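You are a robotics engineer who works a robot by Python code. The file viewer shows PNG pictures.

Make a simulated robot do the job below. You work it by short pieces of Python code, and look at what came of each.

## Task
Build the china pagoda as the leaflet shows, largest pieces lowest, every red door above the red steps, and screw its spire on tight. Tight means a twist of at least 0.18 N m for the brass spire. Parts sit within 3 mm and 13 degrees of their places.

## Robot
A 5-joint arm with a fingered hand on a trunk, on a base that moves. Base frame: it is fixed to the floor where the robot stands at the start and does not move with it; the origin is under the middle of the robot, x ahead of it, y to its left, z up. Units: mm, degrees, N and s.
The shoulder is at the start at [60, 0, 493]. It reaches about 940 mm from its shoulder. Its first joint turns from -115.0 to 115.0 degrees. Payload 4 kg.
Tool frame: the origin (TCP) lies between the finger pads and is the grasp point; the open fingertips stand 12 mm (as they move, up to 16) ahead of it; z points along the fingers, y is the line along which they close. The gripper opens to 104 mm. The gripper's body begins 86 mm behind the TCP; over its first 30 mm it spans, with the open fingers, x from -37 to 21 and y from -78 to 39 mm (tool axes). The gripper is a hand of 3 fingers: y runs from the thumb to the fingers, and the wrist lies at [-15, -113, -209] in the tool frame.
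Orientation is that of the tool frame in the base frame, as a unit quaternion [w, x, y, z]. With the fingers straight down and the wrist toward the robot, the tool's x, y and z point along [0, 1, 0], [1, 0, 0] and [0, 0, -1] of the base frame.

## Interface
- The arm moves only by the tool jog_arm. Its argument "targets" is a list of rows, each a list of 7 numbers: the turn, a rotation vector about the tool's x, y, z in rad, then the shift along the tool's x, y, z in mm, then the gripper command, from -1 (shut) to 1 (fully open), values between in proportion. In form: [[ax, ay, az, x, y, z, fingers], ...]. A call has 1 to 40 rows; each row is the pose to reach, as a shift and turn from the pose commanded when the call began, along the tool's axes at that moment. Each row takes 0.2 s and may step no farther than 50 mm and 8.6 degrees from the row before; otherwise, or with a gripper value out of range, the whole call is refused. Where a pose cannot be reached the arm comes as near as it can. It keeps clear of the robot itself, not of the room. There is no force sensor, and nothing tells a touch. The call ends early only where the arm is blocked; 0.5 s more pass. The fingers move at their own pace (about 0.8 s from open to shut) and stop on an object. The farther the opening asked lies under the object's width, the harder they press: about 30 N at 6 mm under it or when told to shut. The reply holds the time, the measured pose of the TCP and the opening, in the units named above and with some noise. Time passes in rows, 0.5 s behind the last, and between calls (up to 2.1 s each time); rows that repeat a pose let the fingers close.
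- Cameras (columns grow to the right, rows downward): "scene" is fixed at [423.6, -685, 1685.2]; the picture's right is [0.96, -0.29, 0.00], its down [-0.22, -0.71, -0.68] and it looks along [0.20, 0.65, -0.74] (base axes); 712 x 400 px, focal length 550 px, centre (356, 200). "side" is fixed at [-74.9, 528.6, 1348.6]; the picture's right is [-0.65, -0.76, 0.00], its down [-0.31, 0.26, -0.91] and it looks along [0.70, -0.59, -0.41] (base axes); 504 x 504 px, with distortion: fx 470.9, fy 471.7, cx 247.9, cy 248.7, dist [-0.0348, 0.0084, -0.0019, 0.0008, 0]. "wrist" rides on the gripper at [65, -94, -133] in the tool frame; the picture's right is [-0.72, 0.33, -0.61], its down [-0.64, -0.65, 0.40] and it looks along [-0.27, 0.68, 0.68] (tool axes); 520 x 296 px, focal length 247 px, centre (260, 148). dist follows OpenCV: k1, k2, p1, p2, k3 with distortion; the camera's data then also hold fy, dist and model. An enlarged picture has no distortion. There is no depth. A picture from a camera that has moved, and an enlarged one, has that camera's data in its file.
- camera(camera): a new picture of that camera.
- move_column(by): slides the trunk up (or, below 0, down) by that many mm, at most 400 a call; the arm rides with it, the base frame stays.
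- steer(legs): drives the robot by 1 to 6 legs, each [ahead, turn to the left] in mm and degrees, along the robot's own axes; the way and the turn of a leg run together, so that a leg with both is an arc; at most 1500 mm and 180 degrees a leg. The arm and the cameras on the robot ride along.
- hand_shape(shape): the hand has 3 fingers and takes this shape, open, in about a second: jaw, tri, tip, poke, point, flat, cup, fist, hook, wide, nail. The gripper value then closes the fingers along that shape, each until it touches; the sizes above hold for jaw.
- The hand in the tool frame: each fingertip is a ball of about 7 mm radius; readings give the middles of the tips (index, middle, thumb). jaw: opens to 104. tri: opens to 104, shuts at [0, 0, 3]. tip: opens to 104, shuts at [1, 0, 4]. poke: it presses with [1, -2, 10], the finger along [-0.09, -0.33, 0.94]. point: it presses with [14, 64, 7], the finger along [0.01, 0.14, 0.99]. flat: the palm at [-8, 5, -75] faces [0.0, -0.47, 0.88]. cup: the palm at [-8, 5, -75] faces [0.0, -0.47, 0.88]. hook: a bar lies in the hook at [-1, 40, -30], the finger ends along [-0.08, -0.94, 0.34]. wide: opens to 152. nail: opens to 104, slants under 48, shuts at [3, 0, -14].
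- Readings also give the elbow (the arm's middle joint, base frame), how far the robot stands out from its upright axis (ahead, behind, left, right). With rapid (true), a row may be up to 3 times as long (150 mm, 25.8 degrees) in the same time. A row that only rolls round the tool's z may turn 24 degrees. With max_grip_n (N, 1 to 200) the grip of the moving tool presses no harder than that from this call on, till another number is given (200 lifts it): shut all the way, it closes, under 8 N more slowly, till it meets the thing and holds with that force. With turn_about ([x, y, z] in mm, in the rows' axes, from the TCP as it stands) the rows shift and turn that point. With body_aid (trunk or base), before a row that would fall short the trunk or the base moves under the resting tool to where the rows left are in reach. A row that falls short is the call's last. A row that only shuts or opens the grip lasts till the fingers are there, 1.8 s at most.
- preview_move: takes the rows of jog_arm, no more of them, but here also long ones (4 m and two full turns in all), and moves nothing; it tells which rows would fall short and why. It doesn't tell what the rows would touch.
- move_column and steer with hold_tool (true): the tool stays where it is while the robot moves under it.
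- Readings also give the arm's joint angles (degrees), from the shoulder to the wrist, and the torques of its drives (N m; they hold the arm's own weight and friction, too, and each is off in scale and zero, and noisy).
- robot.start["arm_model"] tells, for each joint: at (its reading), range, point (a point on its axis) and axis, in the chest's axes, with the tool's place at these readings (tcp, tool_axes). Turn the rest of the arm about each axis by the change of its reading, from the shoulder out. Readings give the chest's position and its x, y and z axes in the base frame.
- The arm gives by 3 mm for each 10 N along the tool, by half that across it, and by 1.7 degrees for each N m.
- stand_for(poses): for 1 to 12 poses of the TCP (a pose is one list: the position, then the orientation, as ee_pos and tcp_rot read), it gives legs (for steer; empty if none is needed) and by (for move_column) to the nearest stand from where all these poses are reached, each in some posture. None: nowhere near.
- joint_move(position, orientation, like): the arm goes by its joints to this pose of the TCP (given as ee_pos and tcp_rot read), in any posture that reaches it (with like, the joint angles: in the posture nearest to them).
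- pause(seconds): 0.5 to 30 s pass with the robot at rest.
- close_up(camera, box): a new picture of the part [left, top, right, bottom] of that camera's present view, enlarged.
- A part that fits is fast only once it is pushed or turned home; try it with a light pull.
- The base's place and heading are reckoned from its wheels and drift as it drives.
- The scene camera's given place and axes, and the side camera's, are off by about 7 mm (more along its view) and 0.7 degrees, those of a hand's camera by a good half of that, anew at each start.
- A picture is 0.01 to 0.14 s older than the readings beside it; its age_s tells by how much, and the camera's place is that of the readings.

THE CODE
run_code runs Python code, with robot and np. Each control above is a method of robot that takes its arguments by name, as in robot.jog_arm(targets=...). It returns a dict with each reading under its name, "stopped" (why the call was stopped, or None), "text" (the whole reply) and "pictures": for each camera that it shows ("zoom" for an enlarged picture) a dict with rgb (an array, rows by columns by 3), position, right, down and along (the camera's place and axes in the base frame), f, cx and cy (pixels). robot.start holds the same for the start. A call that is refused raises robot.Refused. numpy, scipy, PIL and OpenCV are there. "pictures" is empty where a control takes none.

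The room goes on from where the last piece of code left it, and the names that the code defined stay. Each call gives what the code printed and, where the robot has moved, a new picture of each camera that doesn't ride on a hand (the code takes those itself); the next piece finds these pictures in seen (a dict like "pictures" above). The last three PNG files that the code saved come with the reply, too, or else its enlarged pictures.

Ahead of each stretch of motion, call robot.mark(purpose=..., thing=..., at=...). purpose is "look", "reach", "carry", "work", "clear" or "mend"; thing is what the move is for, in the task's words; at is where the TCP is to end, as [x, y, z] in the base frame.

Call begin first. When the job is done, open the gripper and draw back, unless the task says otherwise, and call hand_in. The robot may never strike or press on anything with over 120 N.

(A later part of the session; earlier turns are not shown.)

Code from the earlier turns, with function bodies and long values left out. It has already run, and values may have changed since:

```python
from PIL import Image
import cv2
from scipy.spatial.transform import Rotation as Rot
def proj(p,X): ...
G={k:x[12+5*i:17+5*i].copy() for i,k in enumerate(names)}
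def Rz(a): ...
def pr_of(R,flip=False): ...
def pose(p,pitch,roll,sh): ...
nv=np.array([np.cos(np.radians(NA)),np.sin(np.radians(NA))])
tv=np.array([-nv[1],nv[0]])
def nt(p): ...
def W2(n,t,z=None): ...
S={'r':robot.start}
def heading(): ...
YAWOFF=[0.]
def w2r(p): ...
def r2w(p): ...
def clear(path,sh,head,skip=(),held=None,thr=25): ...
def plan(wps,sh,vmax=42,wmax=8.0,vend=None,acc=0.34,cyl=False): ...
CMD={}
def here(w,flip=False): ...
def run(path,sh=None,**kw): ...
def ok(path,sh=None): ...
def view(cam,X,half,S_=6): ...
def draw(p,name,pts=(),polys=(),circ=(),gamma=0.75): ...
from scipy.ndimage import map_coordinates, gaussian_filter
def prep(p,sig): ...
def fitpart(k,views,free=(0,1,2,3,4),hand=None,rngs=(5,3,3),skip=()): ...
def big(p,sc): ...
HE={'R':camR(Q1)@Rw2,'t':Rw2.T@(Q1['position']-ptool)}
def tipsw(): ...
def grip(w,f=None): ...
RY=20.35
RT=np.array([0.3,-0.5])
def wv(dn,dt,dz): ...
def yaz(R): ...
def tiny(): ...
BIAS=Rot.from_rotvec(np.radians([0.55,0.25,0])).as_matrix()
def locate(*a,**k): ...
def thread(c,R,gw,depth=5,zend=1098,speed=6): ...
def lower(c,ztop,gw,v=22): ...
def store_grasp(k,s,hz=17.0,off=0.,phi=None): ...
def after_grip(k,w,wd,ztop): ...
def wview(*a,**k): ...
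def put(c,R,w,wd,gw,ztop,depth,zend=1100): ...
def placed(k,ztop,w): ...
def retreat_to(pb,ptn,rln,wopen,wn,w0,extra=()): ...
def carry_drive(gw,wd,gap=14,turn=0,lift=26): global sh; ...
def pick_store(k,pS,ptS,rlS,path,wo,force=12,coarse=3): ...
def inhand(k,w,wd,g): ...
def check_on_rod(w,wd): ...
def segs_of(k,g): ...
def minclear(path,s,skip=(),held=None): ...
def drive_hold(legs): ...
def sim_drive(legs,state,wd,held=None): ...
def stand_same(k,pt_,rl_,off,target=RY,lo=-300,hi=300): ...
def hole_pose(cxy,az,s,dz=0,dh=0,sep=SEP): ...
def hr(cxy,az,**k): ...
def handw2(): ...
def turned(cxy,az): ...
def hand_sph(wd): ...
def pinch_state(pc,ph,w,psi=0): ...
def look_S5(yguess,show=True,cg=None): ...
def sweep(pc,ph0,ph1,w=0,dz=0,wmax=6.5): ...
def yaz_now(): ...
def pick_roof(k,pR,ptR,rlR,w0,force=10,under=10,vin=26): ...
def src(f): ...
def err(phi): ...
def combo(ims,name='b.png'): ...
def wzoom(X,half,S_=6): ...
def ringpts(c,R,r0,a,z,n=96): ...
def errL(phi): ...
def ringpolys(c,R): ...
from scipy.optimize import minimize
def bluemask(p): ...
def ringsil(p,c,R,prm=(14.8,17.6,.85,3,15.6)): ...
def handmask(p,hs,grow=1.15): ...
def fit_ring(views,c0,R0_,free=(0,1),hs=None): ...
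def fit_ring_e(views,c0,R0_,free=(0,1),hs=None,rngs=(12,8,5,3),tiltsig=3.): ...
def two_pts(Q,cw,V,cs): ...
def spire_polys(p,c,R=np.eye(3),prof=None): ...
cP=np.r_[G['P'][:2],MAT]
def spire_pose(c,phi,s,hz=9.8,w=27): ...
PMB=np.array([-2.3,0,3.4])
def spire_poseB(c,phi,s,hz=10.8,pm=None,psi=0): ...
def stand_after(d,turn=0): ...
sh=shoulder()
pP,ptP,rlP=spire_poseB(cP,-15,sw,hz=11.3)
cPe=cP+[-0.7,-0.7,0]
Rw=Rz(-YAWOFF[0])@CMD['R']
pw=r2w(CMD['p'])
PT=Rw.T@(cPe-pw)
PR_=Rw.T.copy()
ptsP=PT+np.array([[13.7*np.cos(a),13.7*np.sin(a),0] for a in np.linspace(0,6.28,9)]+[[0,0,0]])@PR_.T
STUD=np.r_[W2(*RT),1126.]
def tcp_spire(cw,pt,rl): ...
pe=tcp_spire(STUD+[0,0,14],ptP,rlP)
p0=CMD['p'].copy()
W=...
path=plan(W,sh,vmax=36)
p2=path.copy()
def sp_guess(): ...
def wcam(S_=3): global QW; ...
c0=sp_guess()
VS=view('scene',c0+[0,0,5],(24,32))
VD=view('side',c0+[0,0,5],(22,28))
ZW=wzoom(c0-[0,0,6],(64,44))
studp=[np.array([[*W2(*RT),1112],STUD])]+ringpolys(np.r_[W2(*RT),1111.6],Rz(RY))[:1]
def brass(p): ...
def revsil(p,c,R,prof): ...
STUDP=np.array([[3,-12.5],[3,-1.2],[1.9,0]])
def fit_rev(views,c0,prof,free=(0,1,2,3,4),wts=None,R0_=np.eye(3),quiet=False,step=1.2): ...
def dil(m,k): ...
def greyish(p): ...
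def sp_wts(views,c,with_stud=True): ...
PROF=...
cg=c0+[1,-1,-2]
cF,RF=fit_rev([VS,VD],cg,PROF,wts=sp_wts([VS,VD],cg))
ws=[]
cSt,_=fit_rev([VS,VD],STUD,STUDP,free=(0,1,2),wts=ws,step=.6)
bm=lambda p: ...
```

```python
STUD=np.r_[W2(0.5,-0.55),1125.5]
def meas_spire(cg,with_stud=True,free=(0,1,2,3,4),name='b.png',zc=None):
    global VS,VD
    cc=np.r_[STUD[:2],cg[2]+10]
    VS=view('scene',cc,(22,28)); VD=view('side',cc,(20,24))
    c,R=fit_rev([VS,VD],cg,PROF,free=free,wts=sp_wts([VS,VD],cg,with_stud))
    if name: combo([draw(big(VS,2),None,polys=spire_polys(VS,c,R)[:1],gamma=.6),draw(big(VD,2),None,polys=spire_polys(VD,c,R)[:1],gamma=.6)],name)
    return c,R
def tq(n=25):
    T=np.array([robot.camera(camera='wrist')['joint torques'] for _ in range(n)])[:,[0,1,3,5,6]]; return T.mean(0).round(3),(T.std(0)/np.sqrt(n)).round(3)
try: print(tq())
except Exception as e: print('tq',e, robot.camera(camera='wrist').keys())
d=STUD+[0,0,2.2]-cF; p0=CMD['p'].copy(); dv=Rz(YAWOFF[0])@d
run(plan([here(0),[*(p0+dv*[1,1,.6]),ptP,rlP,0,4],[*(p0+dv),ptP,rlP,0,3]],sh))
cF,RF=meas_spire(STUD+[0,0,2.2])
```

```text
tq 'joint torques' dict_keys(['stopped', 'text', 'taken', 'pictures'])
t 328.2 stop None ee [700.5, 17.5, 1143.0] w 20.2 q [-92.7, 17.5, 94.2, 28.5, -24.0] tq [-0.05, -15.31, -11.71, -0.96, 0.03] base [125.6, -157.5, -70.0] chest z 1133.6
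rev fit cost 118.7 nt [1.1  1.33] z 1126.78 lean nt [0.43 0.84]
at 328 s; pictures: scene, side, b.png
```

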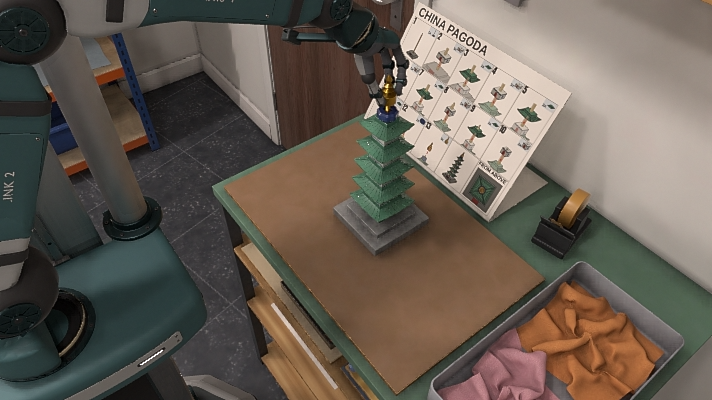

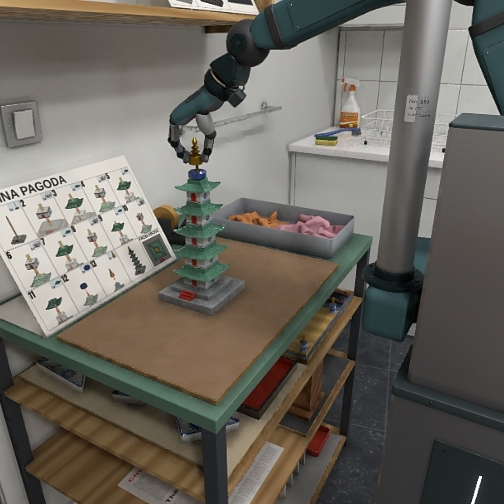

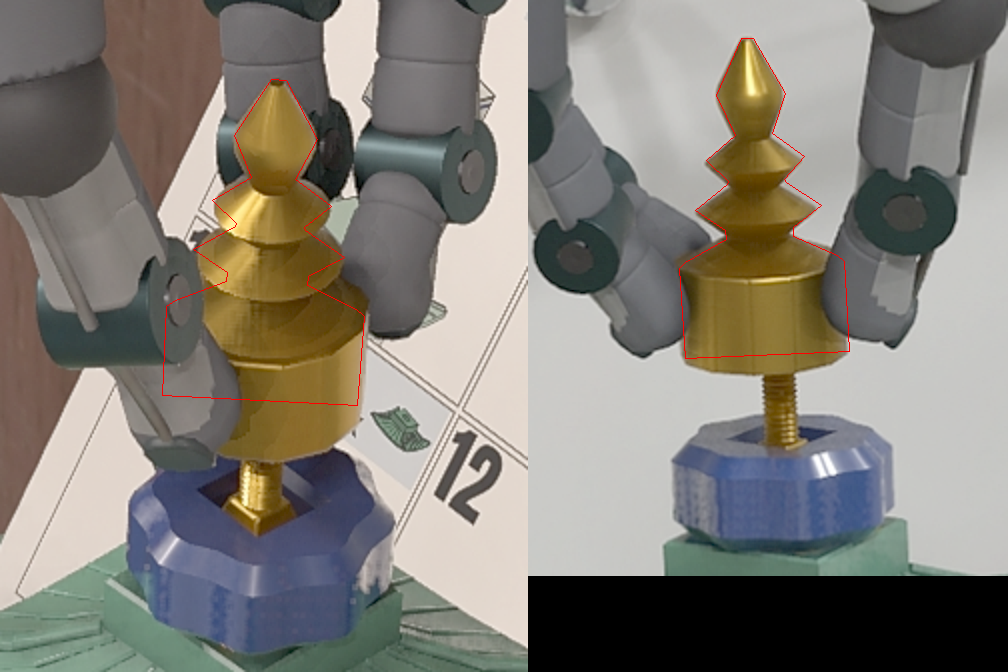

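```python
def nudge(d,rows=1,w=0,**kw):
    p0=CMD['p'].copy(); dv=Rz(YAWOFF[0])@np.array(d,float); _,pt_,rl_=pr_of(CMD['R'])
    return run(np.array([[*(p0+dv*[1,1,(i+1)/rows]),pt_,rl_,w] for i in range(rows)]),**kw)
d=STUD+[0,0,-0.7]-cF; d[:2]*=0.85
nudge(d,2); cF,RF=meas_spire(cF+d)
```

```text
t 328.9 stop None ee [700.3, 14.6, 1142.0] w 21.2 q [-92.5, 17.5, 94.4, 28.3, -24.1] tq [0.09, -15.48, -11.73, -0.98, 0.03] base [125.6, -157.5, -70.0] chest z 1133.5
rev fit cost 119.1 nt [ 0.76 -0.68] z 1125.53 lean nt [0.46 1.39]
at 329 s; pictures: scene, side, b.png
```

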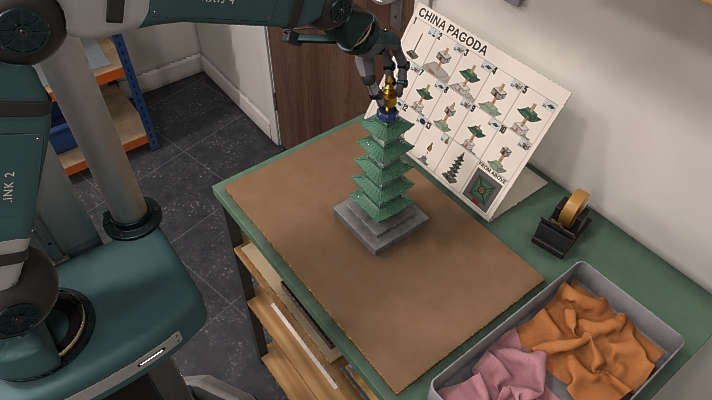

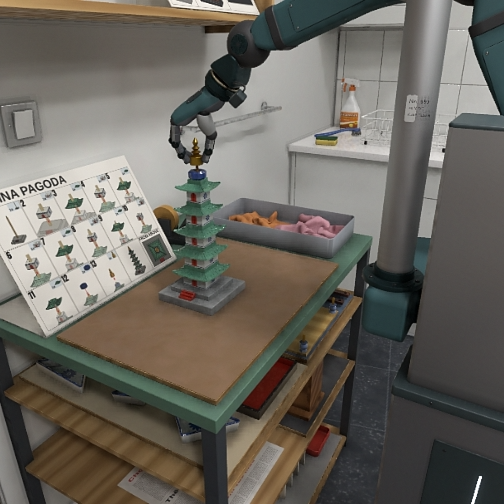

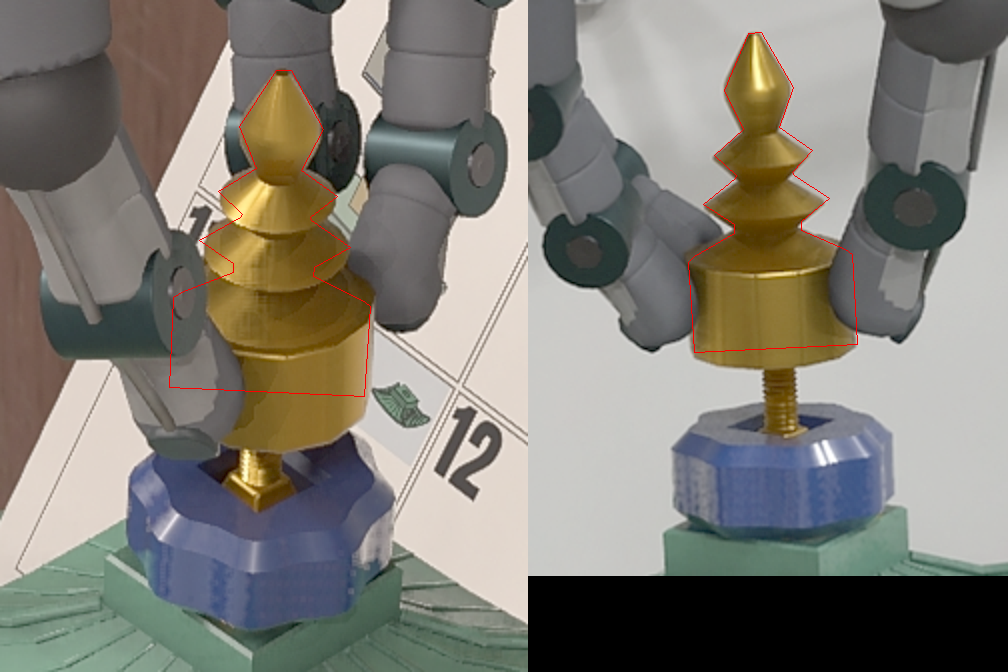

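```python
zc=cF[2]
for i in range(3):
    nudge([0,0,-3],3); zc-=3; cF,RF=meas_spire(np.r_[cF[:2],cF[2]-2.5]); print('asked',zc)
    if S['r']['joint torques'][5]>-0.72 or cF[2]-zc>1.6: break
```

```text
t 329.8 stop None ee [701.0, 15.7, 1137.8] w 21.3 q [-92.5, 17.6, 94.7, 28.0, -24.1] tq [-0.78, -15.75, -11.64, -1.09, 0.1] base [125.6, -157.5, -70.0] chest z 1133.5
rev fit cost 112.8 nt [ 0.12 -0.37] z 1122.88 lean nt [0.56 2.06]
asked 1122.5274354086023
t 330.7 stop None ee [699.8, 15.2, 1136.7] w 21.2 q [-92.6, 17.6, 95.1, 27.5, -24.1] tq [-0.65, -15.26, -11.38, -0.87, 0.08] base [125.6, -157.5, -70.0] chest z 1133.6
rev fit cost 103.1 nt [-0.16 -0.37] z 1120.55 lean nt [-0.    3.33]
asked 1119.5274354086023
t 331.7 stop None ee [700.0, 14.7, 1133.9] w 20.8 q [-92.5, 17.7, 95.4, 27.1, -24.1] tq [-1.18, -15.77, -11.3, -0.92, 0.13] base [125.6, -157.5, -70.0] chest z 1133.6
rev fit cost 96.2 nt [-0.08 -0.92] z 1117.97 lean nt [0.05 1.98]
asked 1116.5274354086023
at 332 s; pictures: scene, side, b.png
```

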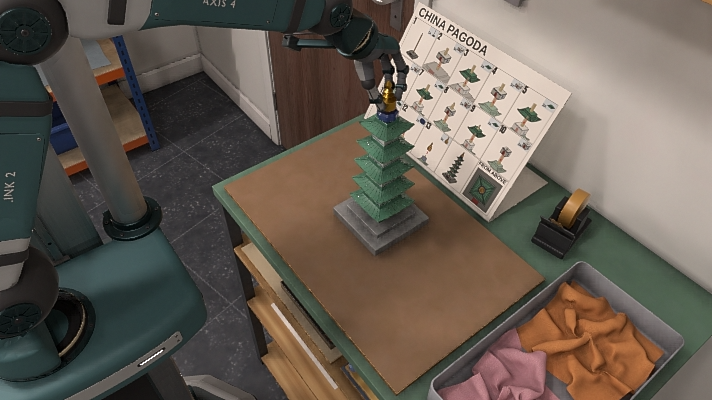

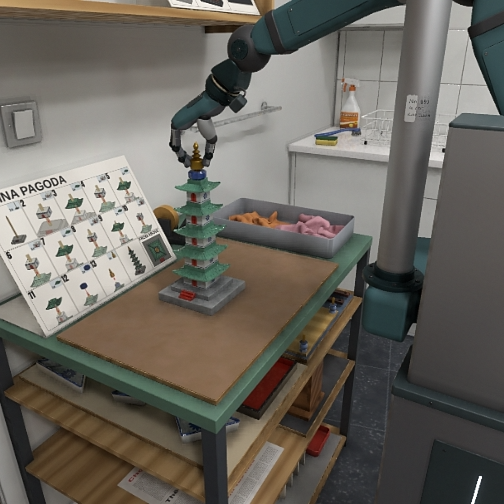

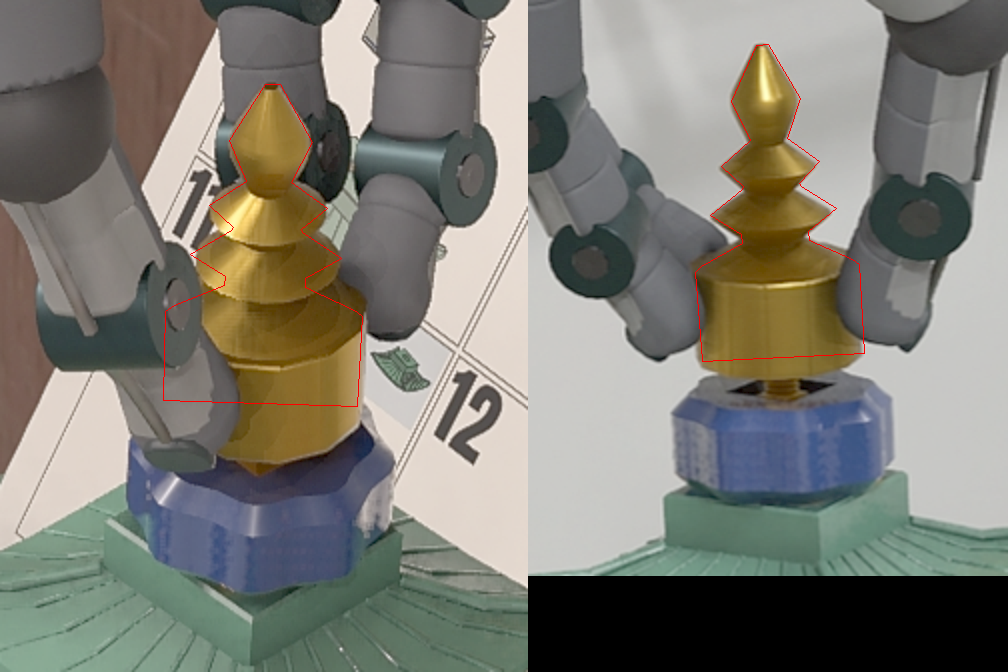

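```python
zp=cF[2]
nudge([0,0,-3],3); cF,RF=meas_spire(np.r_[cF[:2],cF[2]-2.0]); print('went',zp-cF[2])
```

```text
t 332.4 stop None ee [700.7, 15.7, 1132.0] w 20.7 q [-92.5, 17.9, 95.6, 26.7, -24.1] tq [-0.54, -13.46, -10.61, -0.62, 0.1] base [125.6, -157.5, -70.0] chest z 1133.6
rev fit cost 100.3 nt [-0.48 -0.72] z 1116.01 lean nt [ 1.04 -0.56]
went 1.9611082812116365
at 332 s; pictures: scene, side, b.png
```

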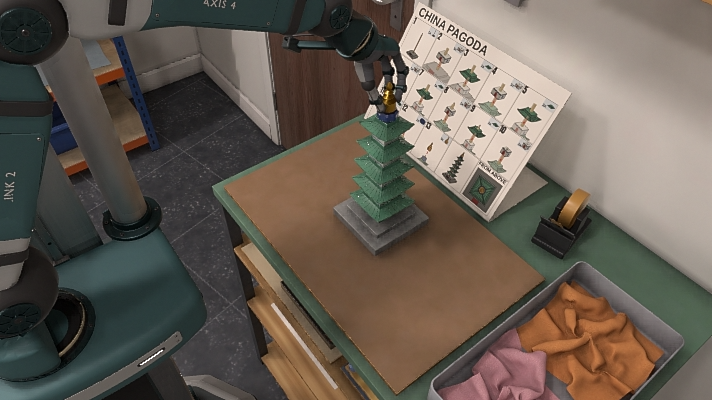

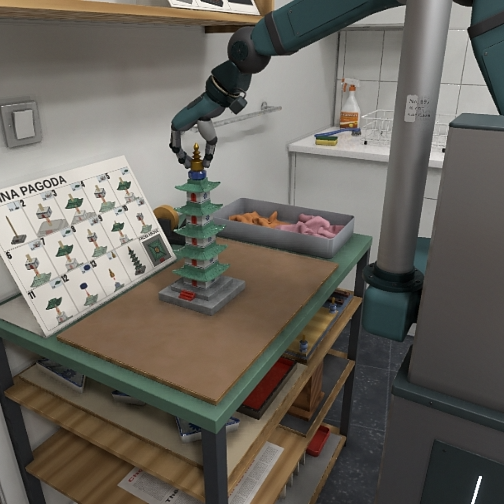

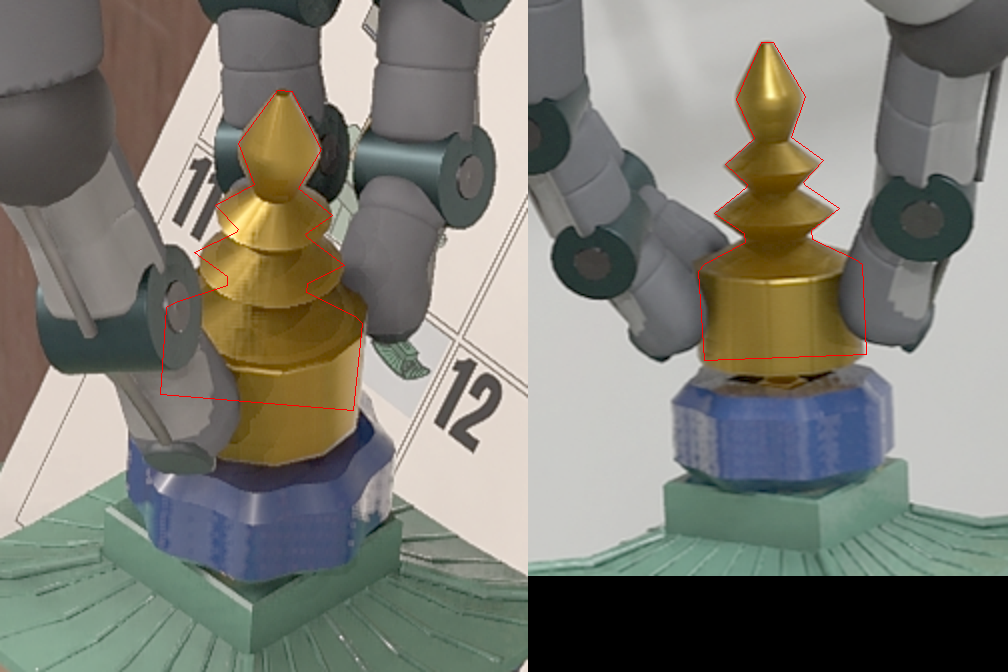

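```python
PM=PMB.copy(); sw=r2w(sh)
PC=r2w(CMD['p'])+Rz(-YAWOFF[0])@CMD['R']@PMB; print(PC,nt(PC)); y0=yaz_now()
path=sweep(PC,-15,36,0,dz=-0.3,wmax=5); p2=path.copy(); p2[:,5]=22; clear(p2,sh,heading(),skip=('rod',),thr=25)
print([round(yaz(pose(np.array(s_[:3]),s_[3],s_[4],sh)[0])-YAWOFF[0],1) for s_ in path], y0)
def plinth():
    o=G['B'].copy(); v1=view('scene',o[:3],(56,40),4); v2=view('side',o[:3],(50,30),4); fitpart('B',[v1,v2],free=(0,1,3),hand=handw2()); n_=G['B'].copy(); G['B']=o; print('plinth moved',nt(n_[:2]).round(2),round(n_[3]-o[3],2))
plinth()
if ok(path):
    robot.mark(purpose='work',thing='spire',at=[float(v) for v in path[-1,:3]])
    run(path,max_grip_n=5); print(S['r']['fingertips']); cF,RF=meas_spire(np.r_[STUD[:2],1116]); plinth()
```

```text
[ 696.97    5.42 1126.56] [1.16 1.51]
rows 18 clear {'R5': (17.9, 17, 9), 'L': (2.3, 17, 9)}
 q min [-92.  13.  93.   7. -22. 457.] max [-89.  19. 111.  31.  50. 531.]
[np.float64(38.5), np.float64(34.9), np.float64(31.1), np.float64(27.2), np.float64(23.4), np.float64(19.5), np.float64(15.6), np.float64(11.7), np.float64(7.8), np.float64(4.0), np.float64(0.3), np.float64(-3.3), np.float64(-6.9), np.float64(-10.3), np.float64(-13.6), np.float64(-16.7), np.float64(-19.3), np.float64(-20.4)] 40.23886273060036
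plinth moved [ 0.4 -0.3] -0.16
every row is in reach
t 336.4 stop None ee [701.8, 12.2, 1132.4] w 21.4 q [-88.6, 12.7, 110.5, 7.0, 50.2] tq [-0.41, -13.12, -9.86, -0.69, 0.12] base [125.6, -157.5, -70.0] chest z 1133.5
[[5.7, 17.4, 3.5], [-11.3, 16.2, 3.3], [0.4, -20.4, 3.6]]
rev fit cost 120.2 nt [ 0.47 -0.85] z 1115.69 lean nt [ 0.56 -0.68]
plinth moved [ 0.26 -0.02] -0.17
at 336 s; pictures: scene, side, b.png
```

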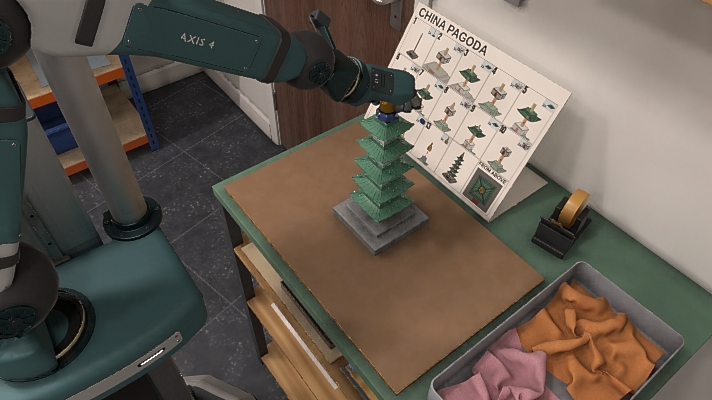

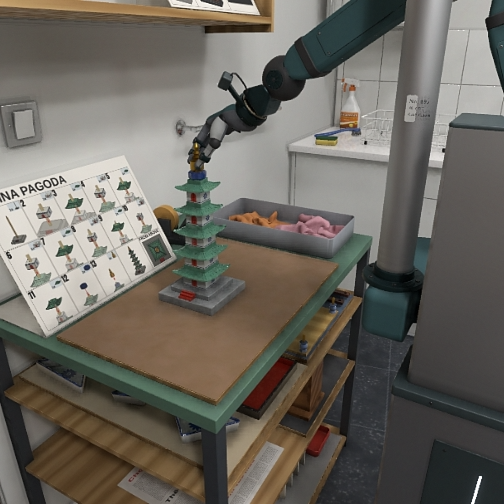

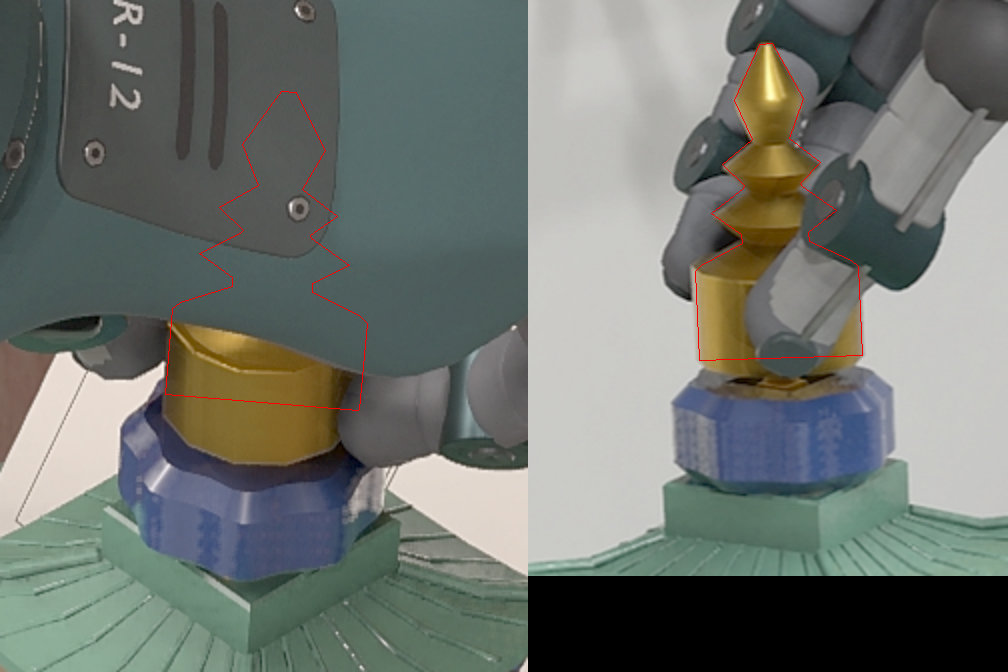

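```python
BUD=np.array([[3.0,36.5],[5.6,43],[1,52]])
def zspire(zg,n=2,show=False):
    global VD
    out=[]
    for _ in range(n):
        VD=view('side',np.r_[STUD[:2],1128],(20,24)); c0=np.r_[STUD[:2],zg]
        w_=dil(revsil(VD,c0,np.eye(3),[[4.2,39],[5.6,43],[1,52]]),7)*(1-dil(revsil(VD,c0,np.eye(3),[[9,30],[9,35.5]]),1))
        m=brass(VD); v=(c0-VD['position']); lat=np.cross(v,[0,0,1.]); lat/=np.linalg.norm(lat)
        f=lambda z:(np.abs(revsil(VD,c0+lat*z[0]+[0,0,z[1]],np.eye(3),BUD)-m)*w_).sum()
        s=minimize(f,[0,0],method='Nelder-Mead',options=dict(initial_simplex=[[0,0],[.6,0],[0,.6]],xatol=.01,fatol=.05)); out.append([s.x[0],zg+s.x[1],s.fun])
    o=np.array(out); print(' spire lat %.2f z %.2f (+-%.2f) cost %.0f'%(o[:,0].mean(),o[:,1].mean(),o[:,1].std(),o[:,2].mean())); return o[:,1].mean()
ZS=[zspire(1115.7,3)]; PH=[36]; TURN=[60]
def cycle_path(zs,ph0=-36,ph1=36,wo=36,dz=-0.7,wmax=6.5):
    pc=np.r_[PC[:2],max(zs+10.3,1123.2)+1.06]; cur=here(wo)
    n=int(abs(PH[0]-ph0)/8)+2; pcs=r2w(CMD['p'])+Rz(-YAWOFF[0])@CMD['R']@PMB
    W=[pinch_state(pcs+(pc-pcs)*min(1,3*s_),PH[0]+(ph0-PH[0])*s_,wo) for s_ in np.linspace(0,1,n)]
    back=plan(W,sh,wmax=8); cl=back[-1].copy(); cl[5]=0
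    return np.vstack([cur,back,cl]),sweep(pc,ph0,ph1,0,dz=dz,wmax=wmax)
pa,pb_=cycle_path(ZS[-1]); print(len(pa),len(pb_))
p2=np.vstack([pa,pb_]); p2[:,5]=np.maximum(p2[:,5],22); clear(p2,sh,heading(),skip=('rod',),thr=25); print(ok(np.vstack([pa,pb_])))
```

```text
spire lat 0.00 z 1115.54 (+-0.04) cost 58
18 19
rows 37 clear {'R5': (17.8, 36, 9), 'L': (2.2, 36, 9)}
 q min [-94.  13.  93.   7. -50. 457.] max [-89.  19. 111.  31.  50. 531.]
every row is in reach
True
at 336 s; pictures: scene, side, 2185_zoom.png, 2186_zoom.png, 2187_zoom.png
```

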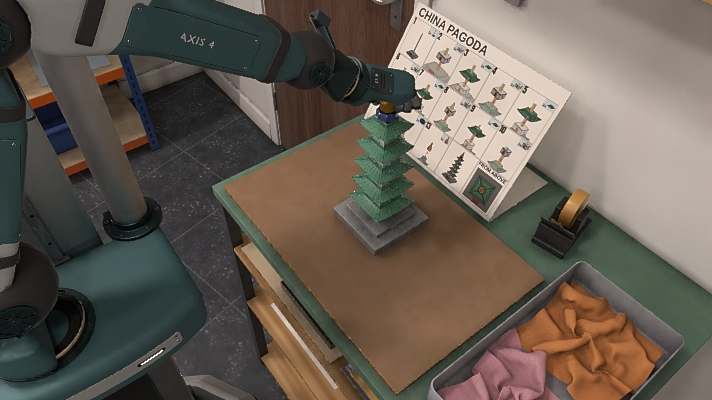

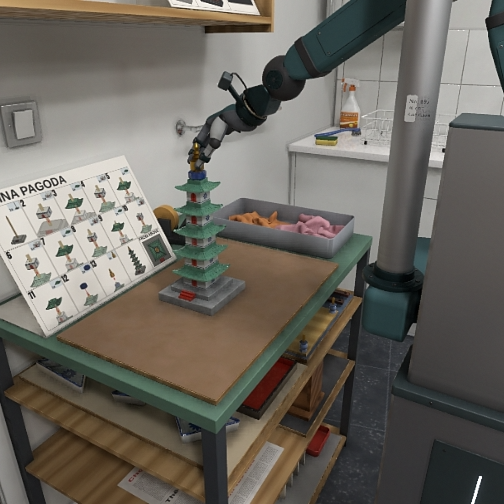

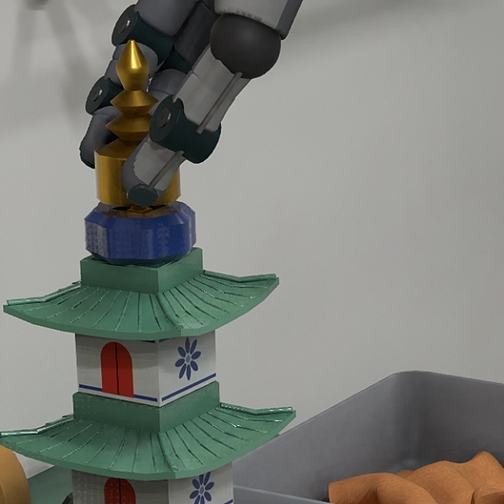

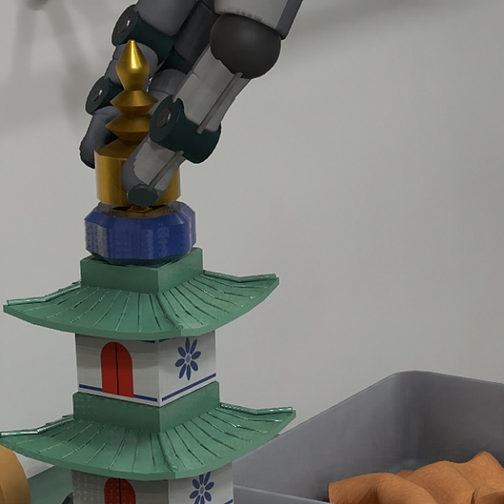

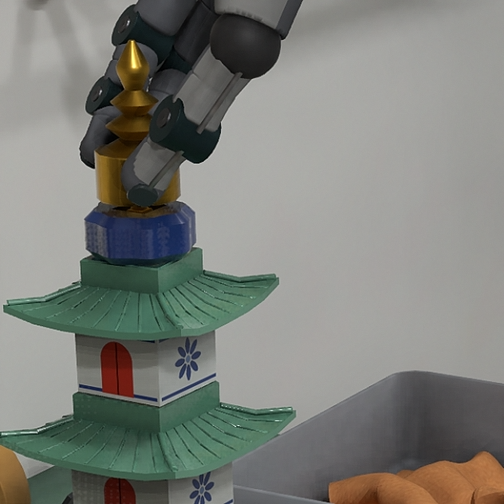

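```python
run(pa[:-1],max_grip_n=6); z_=zspire(ZS[-1])
wcam(); VS=view('scene',np.r_[STUD[:2],1128],(24,26)); i1=draw(big(VS,2),None,circ=tipsw(),gamma=.6); i2=draw(big(VD,2),None,circ=tipsw(),gamma=.6)
print(tipsw()-np.r_[STUD[:2],z_])
if abs(z_-ZS[-1])<0.8:
    grip(0,6); print(S['r']['fingertips']); run(pb_); print(S['r']['fingertips']); PH[0]=36; ZS.append(zspire(z_-.4)); TURN.append(80); plinth()
combo([i1,i2,draw(big(VD,2),None,gamma=.6)])
```

```text
t 340.7 stop None ee [698.1, 15.4, 1129.9] w 35.9 q [-94.2, 13.6, 106.5, 10.2, -50.3] tq [-0.52, -13.69, -10.81, -0.91, 0.07] base [125.6, -157.5, -70.0] chest z 1133.6
 spire lat 0.04 z 1115.32 (+-0.00) cost 101
[[  6.22  26.95   6.06]
 [ 18.79  21.48  16.91]
 [-15.16 -19.2    9.91]]
t 341.8 stop None ee [697.2, 15.8, 1130.0] w 21.2 q [-94.2, 13.6, 106.5, 10.2, -50.3] tq [0.97, -12.78, -10.4, -0.57, -0.03] base [125.6, -157.5, -70.0] chest z 1133.6
[[5.5, 18.0, 4.8], [-9.7, 16.6, 4.3], [0.1, -22.0, 2.8]]
t 346.0 stop None ee [703.2, 11.4, 1131.6] w 20.5 q [-88.6, 12.9, 110.5, 6.8, 50.6] tq [0.35, -13.14, -9.54, -0.59, 0.03] base [125.6, -157.5, -70.0] chest z 1133.6
[[7.7, 14.9, 4.0], [-9.7, 16.6, 4.3], [0.7, -20.7, 3.2]]
 spire lat 0.21 z 1115.50 (+-0.00) cost 62
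plinth moved [ 0.08 -0.06] -0.2
at 346 s; pictures: scene, side, b.png
```

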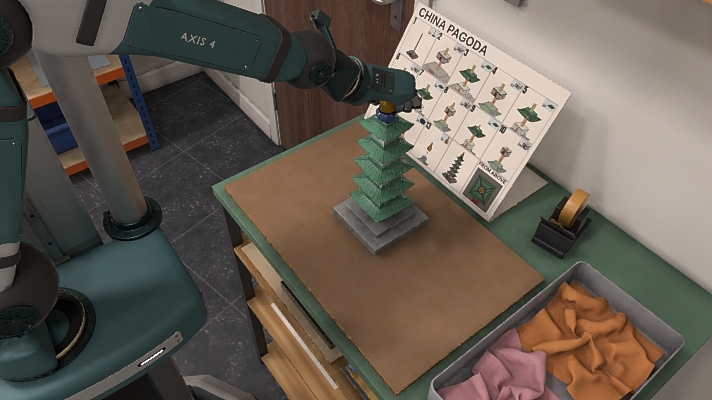

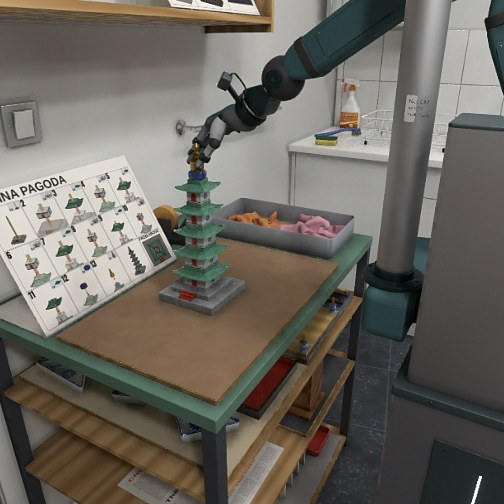

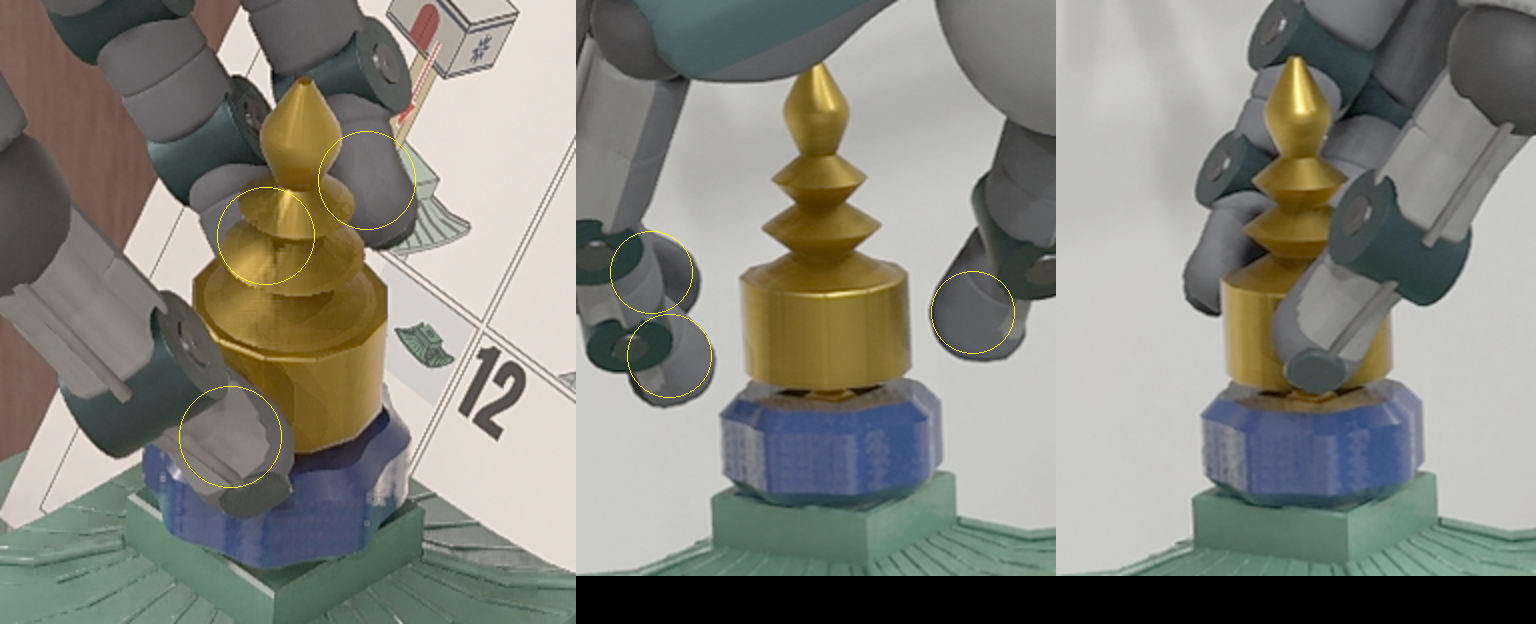

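```python
VS0=VS; VS=view('scene',np.r_[STUD[:2],1128],(24,26))
def gon(c,yaw,z,r=13.75): 
    th=np.radians(yaw+30*np.arange(12)); return np.stack([c[0]+r*np.cos(th),c[1]+r*np.sin(th),np.full(12,c[2]+z)],1)
def phase(p,zs,rng=(-70,75),show=False):
    """yaw (mod 30) of the base's 12-gon, from its lower and upper front rims"""
    v=np.array(p['position'])-STUD; a0=np.degrees(np.arctan2(v[1],v[0])); ch=prep(p,.8); c=np.r_[STUD[:2],zs]
    hs=handw2(); out=[]
    A=np.arange(a0+rng[0],a0+rng[1],1.5); res=[]
    for z in (0.0,15.0):
        rr=np.arange(12.2,15.2,.05); E=[]
        X=np.array([[c[0]+r*np.cos(np.radians(a)),c[1]+r*np.sin(np.radians(a)),zs+z] for a in A for r in rr]); u=proj(p,X)-.5
        I=np.stack([cv2.remap(c_.astype(np.float32),u[:,0].reshape(len(A),-1).astype(np.float32),u[:,1].reshape(len(A),-1).astype(np.float32),cv2.INTER_CUBIC) for c_ in ch],-1)
        g_=np.linalg.norm(np.gradient(I,axis=1),axis=2); res.append(rr[g_.argmax(1)])
    return A,res
import matplotlib
```

```text
Traceback (most recent call last):
  File "code148", line 15, in <module>
    import matplotlib
ModuleNotFoundError: No module named 'matplotlib'
at 346 s; pictures: 2201_zoom.png
```

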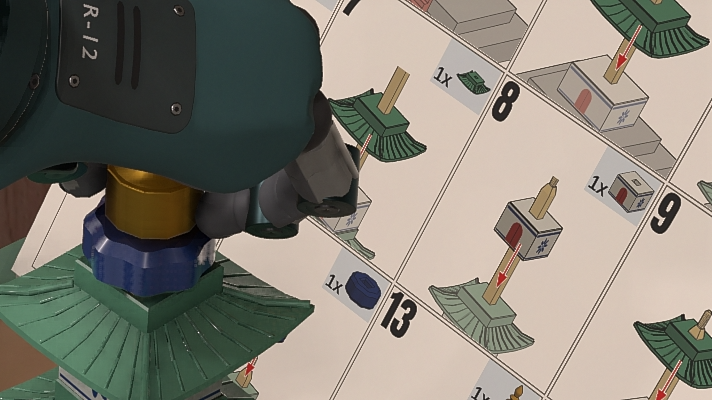

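```python
def crop_base(p,zs,k=4):
    u=proj(p,np.r_[STUD[:2],zs+5]).astype(int); return draw(p,None,gamma=.6).crop((u[0]-70,u[1]-55,u[0]+70,u[1]+65)).resize((140*k,120*k),Image.LANCZOS)
combo([crop_base(VS0,1115.5),crop_base(VS,1115.5)])
wcam(); ZW=wzoom(np.r_[STUD[:2],1128],(48,40)); combo([draw(big(ZW,2),None,gamma=.6,circ=tipsw())],'c.png')
```

```text
at 346 s; pictures: b.png, a.png, c.png
```

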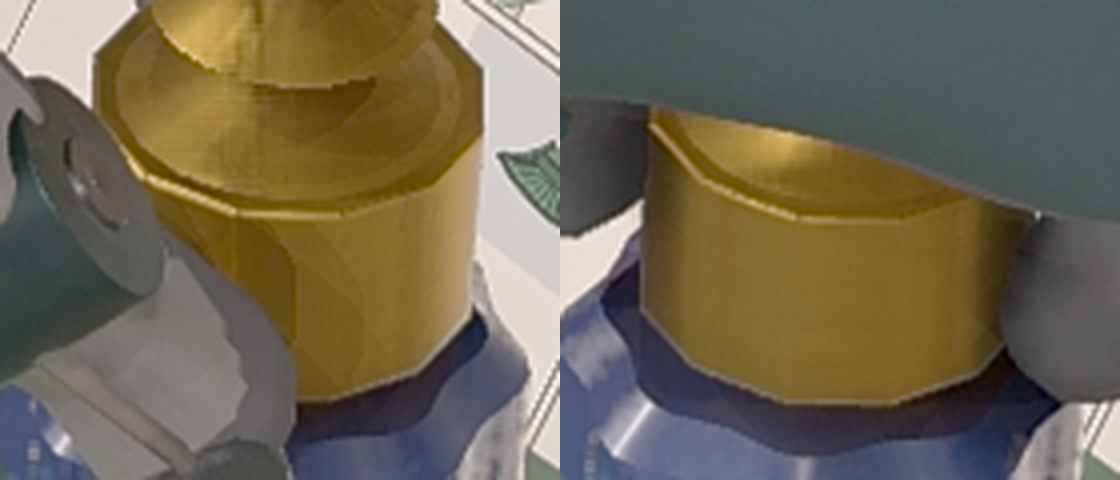

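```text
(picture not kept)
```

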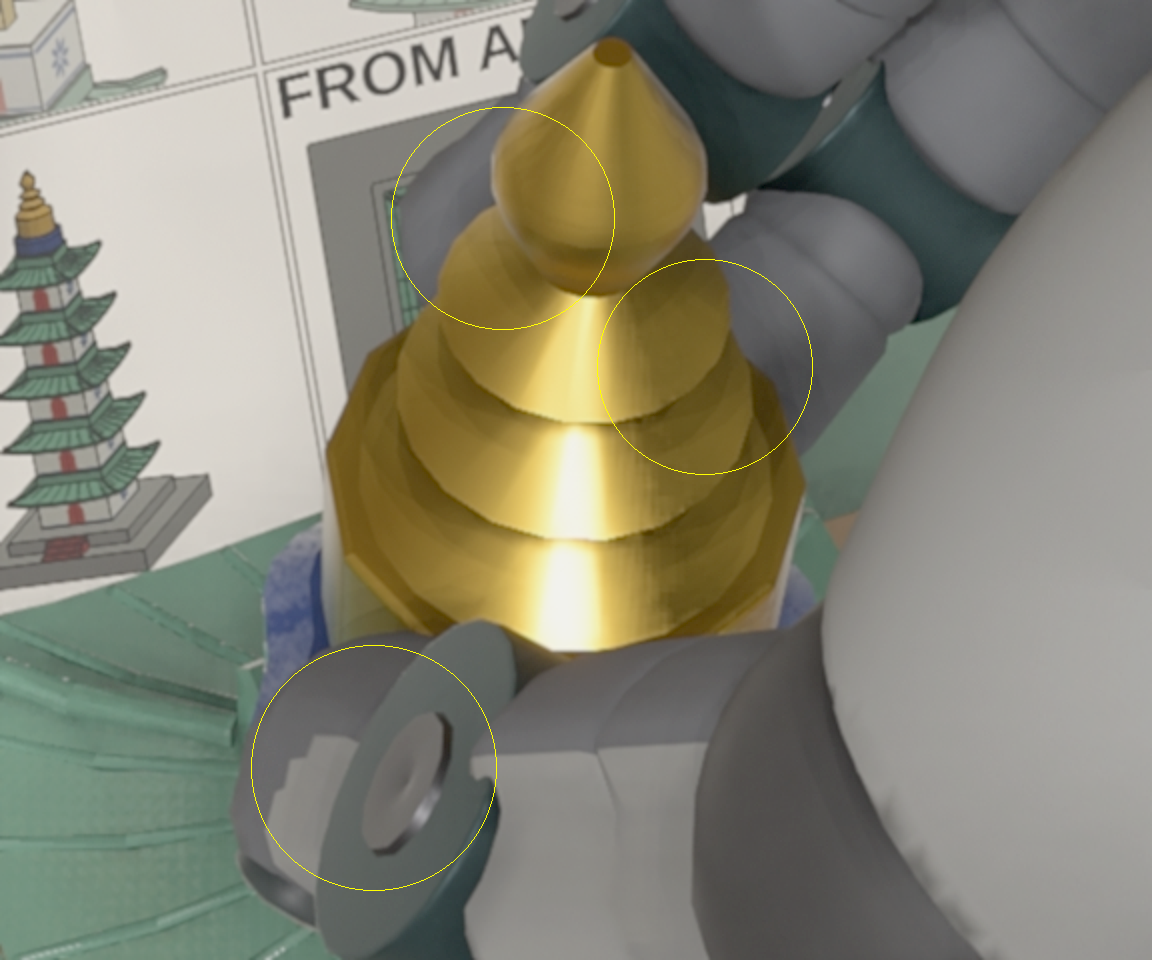

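```python
def phase(p,zs,arange=(-50,55),quiet=False):
    """yaw (mod 30) of the base's 12-gon from its lower front rim in the scene camera"""
    v=np.array(p['position'])-STUD; a0=np.degrees(np.arctan2(v[1],v[0])); ch=prep(p,.7); c=np.r_[STUD[:2],zs]
    A=np.arange(a0+arange[0],a0+arange[1],1.0); rr=np.arange(11.5,15.6,.05)
    X=np.array([[c[0]+r*np.cos(np.radians(a)),c[1]+r*np.sin(np.radians(a)),zs] for a in A for r in rr]); u=(proj(p,X)-.5).astype(np.float32)
    Y=cv2.remap(((ch[0]+ch[1])/2-ch[2]).astype(np.float32),u[:,0].reshape(len(A),-1),u[:,1].reshape(len(A),-1),cv2.INTER_CUBIC)
    g_=-np.gradient(gaussian_filter(Y,(0.7,2)),axis=1); j=g_.argmax(1); r=rr[j]; okk=g_.max(1)>.5*np.median(g_.max(1))
    best=[]
    for yw in np.arange(0,30,.5):
        m=13.3/np.cos(np.radians((A-yw)%30-15)); B_=np.stack([np.ones_like(A),np.cos(np.radians(A)),np.sin(np.radians(A))],1)[okk]
        e=(r-m)[okk]; co=np.linalg.lstsq(B_,e,rcond=None)[0]; best.append((np.mean(np.minimum((e-B_@co)**2,.3**2)),yw,np.mean(e)))
    b_=min(best)
    if not quiet: print(' facet yaw %.1f rms %.2f (worst %.2f) mean radial %.2f'%(b_[1],b_[0]**.5,max(best)[0]**.5,b_[2]))
    return b_[1]
phase(VS0,1115.5,(5,70)); phase(VS,1115.5)
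for _ in range(2): phase(view('scene',np.r_[STUD[:2],1128],(24,26)),1115.5)
print(STUD, S['r']['fingertips']); wcam(); print(tipsw()-np.r_[STUD[:2],1115.5]); tiny()
```

```text
facet yaw 23.5 rms 0.20 (worst 0.27) mean radial -0.18
 facet yaw 25.0 rms 0.10 (worst 0.22) mean radial 0.16
 facet yaw 25.0 rms 0.10 (worst 0.22) mean radial 0.16
 facet yaw 25.0 rms 0.10 (worst 0.22) mean radial 0.16
[ 697.06    3.26 1125.5 ] [[7.7, 14.9, 4.0], [-9.7, 16.6, 4.3], [0.7, -20.7, 3.2]]
[[ 16.83   4.82  16.05]
 [ 13.49  -8.69   5.46]
 [-18.67  11.61  12.8 ]]
at 346 s; pictures: a.png
```

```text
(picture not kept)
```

```python
PC[:2]-=0.9*nv[:2]
FY=[25.0]
def cycle(ph0=-36,ph1=36,force=8,dz=-0.7,show=True,wmax=6.5,zs=None):
    global VS
    pa,pb_=cycle_path(ZS[-1] if zs is None else zs,ph0,ph1,dz=dz,wmax=wmax); path=np.vstack([pa,pb_])
    yy=[yaz(pose(np.array(s_[:3]),s_[3],s_[4],sh)[0]) for s_ in (pa[-1],pb_[-1])]
    if len(path)<=40: r=run(path,max_grip_n=force)
    else: run(pa,max_grip_n=force); r=run(pb_)
    PH[0]=ph1; print(S['r']['fingertips'],'hand turned %.1f'%(yy[0]-yy[1])); TURN.append(yy[0]-yy[1])
    ZS.append(zspire(ZS[-1]-.2,1)); VS=view('scene',np.r_[STUD[:2],1128],(24,26)); FY.append(phase(VS,ZS[-1]))
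    print(' facet change (cw, mod 30) %.1f, if it followed %.1f'%((FY[-2]-FY[-1])%30,TURN[-1]%30))
    if show: combo([crop_base(VS,1115.5),draw(big(VD,2),None,gamma=.6)])
    else: tiny()
    return r
cycle(-36,27,8); plinth()
```

```text
t 355.0 stop None ee [701.9, 12.0, 1131.2] w 21.0 q [-88.9, 14.3, 105.1, 15.8, 40.2] tq [-1.42, -14.08, -10.04, -0.63, 0.11] base [125.6, -157.5, -70.0] chest z 1133.6
[[5.4, 16.8, 4.3], [-11.5, 16.7, 2.7], [0.8, -18.8, 2.8]] hand turned 74.2
 spire lat 0.21 z 1115.46 (+-0.00) cost 51
 facet yaw 27.0 rms 0.10 (worst 0.23) mean radial 0.29
 facet change (cw, mod 30) 28.0, if it followed 14.2
plinth moved [ 0.11 -0.03] -0.22
at 355 s; pictures: scene, side, b.png
```

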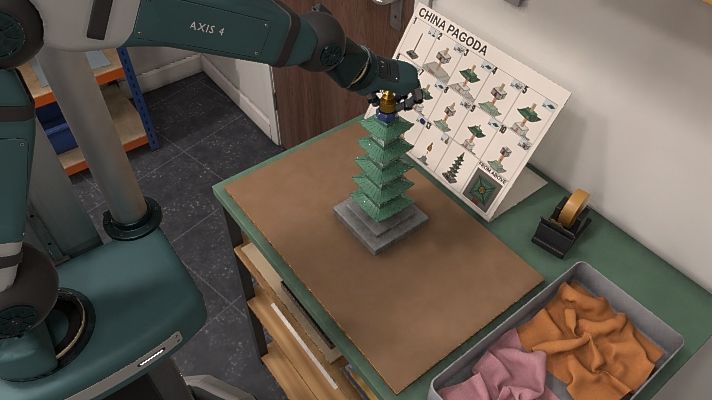

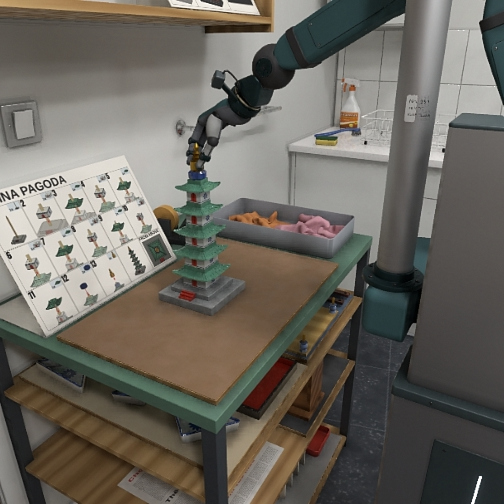

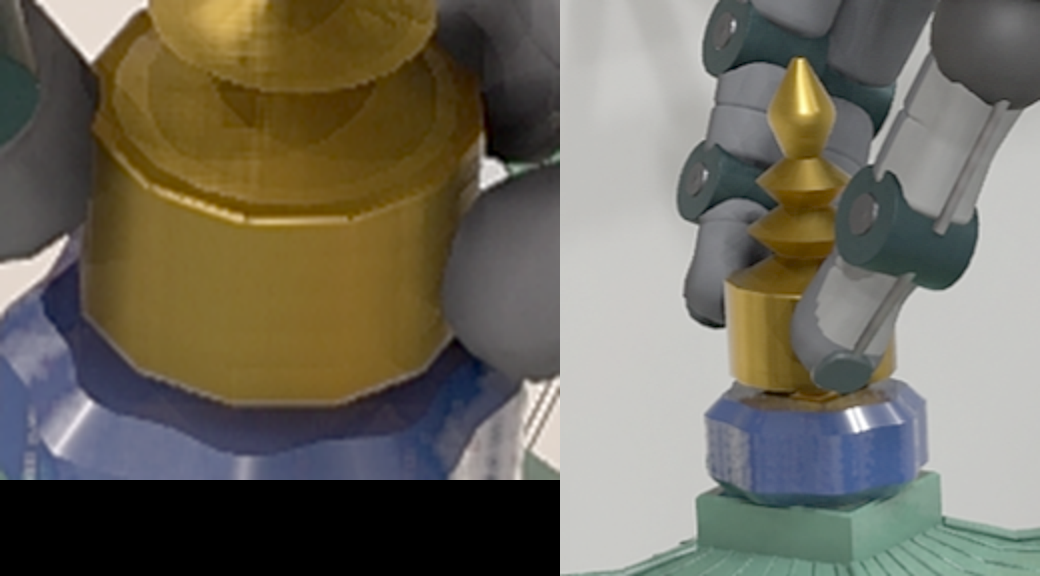

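```python
def pcnow(): return r2w(CMD['p'])+Rz(-YAWOFF[0])@CMD['R']@PMB
def more(ph1,dz=0,force=None,wmax=4):
    global VS
    y0=yaz_now(); kw={} if force is None else dict(max_grip_n=force)
    run(sweep(pcnow(),PH[0],ph1,0,dz=dz,wmax=wmax),**kw); PH[0]=ph1; print(S['r']['fingertips'],'hand turned %.1f'%(y0-yaz_now()))
    ZS.append(zspire(ZS[-1],1)); VS=view('scene',np.r_[STUD[:2],1128],(24,26)); FY.append(phase(VS,ZS[-1])); print(' facet change cw %.1f'%((FY[-2]-FY[-1]+15)%30-15))
i0=crop_base(VS,1115.5); more(38); combo([i0,crop_base(VS,1115.5)])
```

```text
t 356.3 stop None ee [701.3, 11.7, 1131.4] w 20.4 q [-88.5, 12.4, 111.9, 4.5, 52.0] tq [0.79, -12.04, -8.66, -0.09, -0.03] base [125.6, -157.5, -70.0] chest z 1133.6
[[5.4, 16.8, 4.3], [-11.0, 18.1, 3.7], [0.8, -18.8, 2.8]] hand turned 8.5
 spire lat 0.18 z 1115.20 (+-0.00) cost 59
 facet yaw 21.5 rms 0.09 (worst 0.22) mean radial 0.03
 facet change cw 5.5
at 356 s; pictures: scene, side, b.png
```

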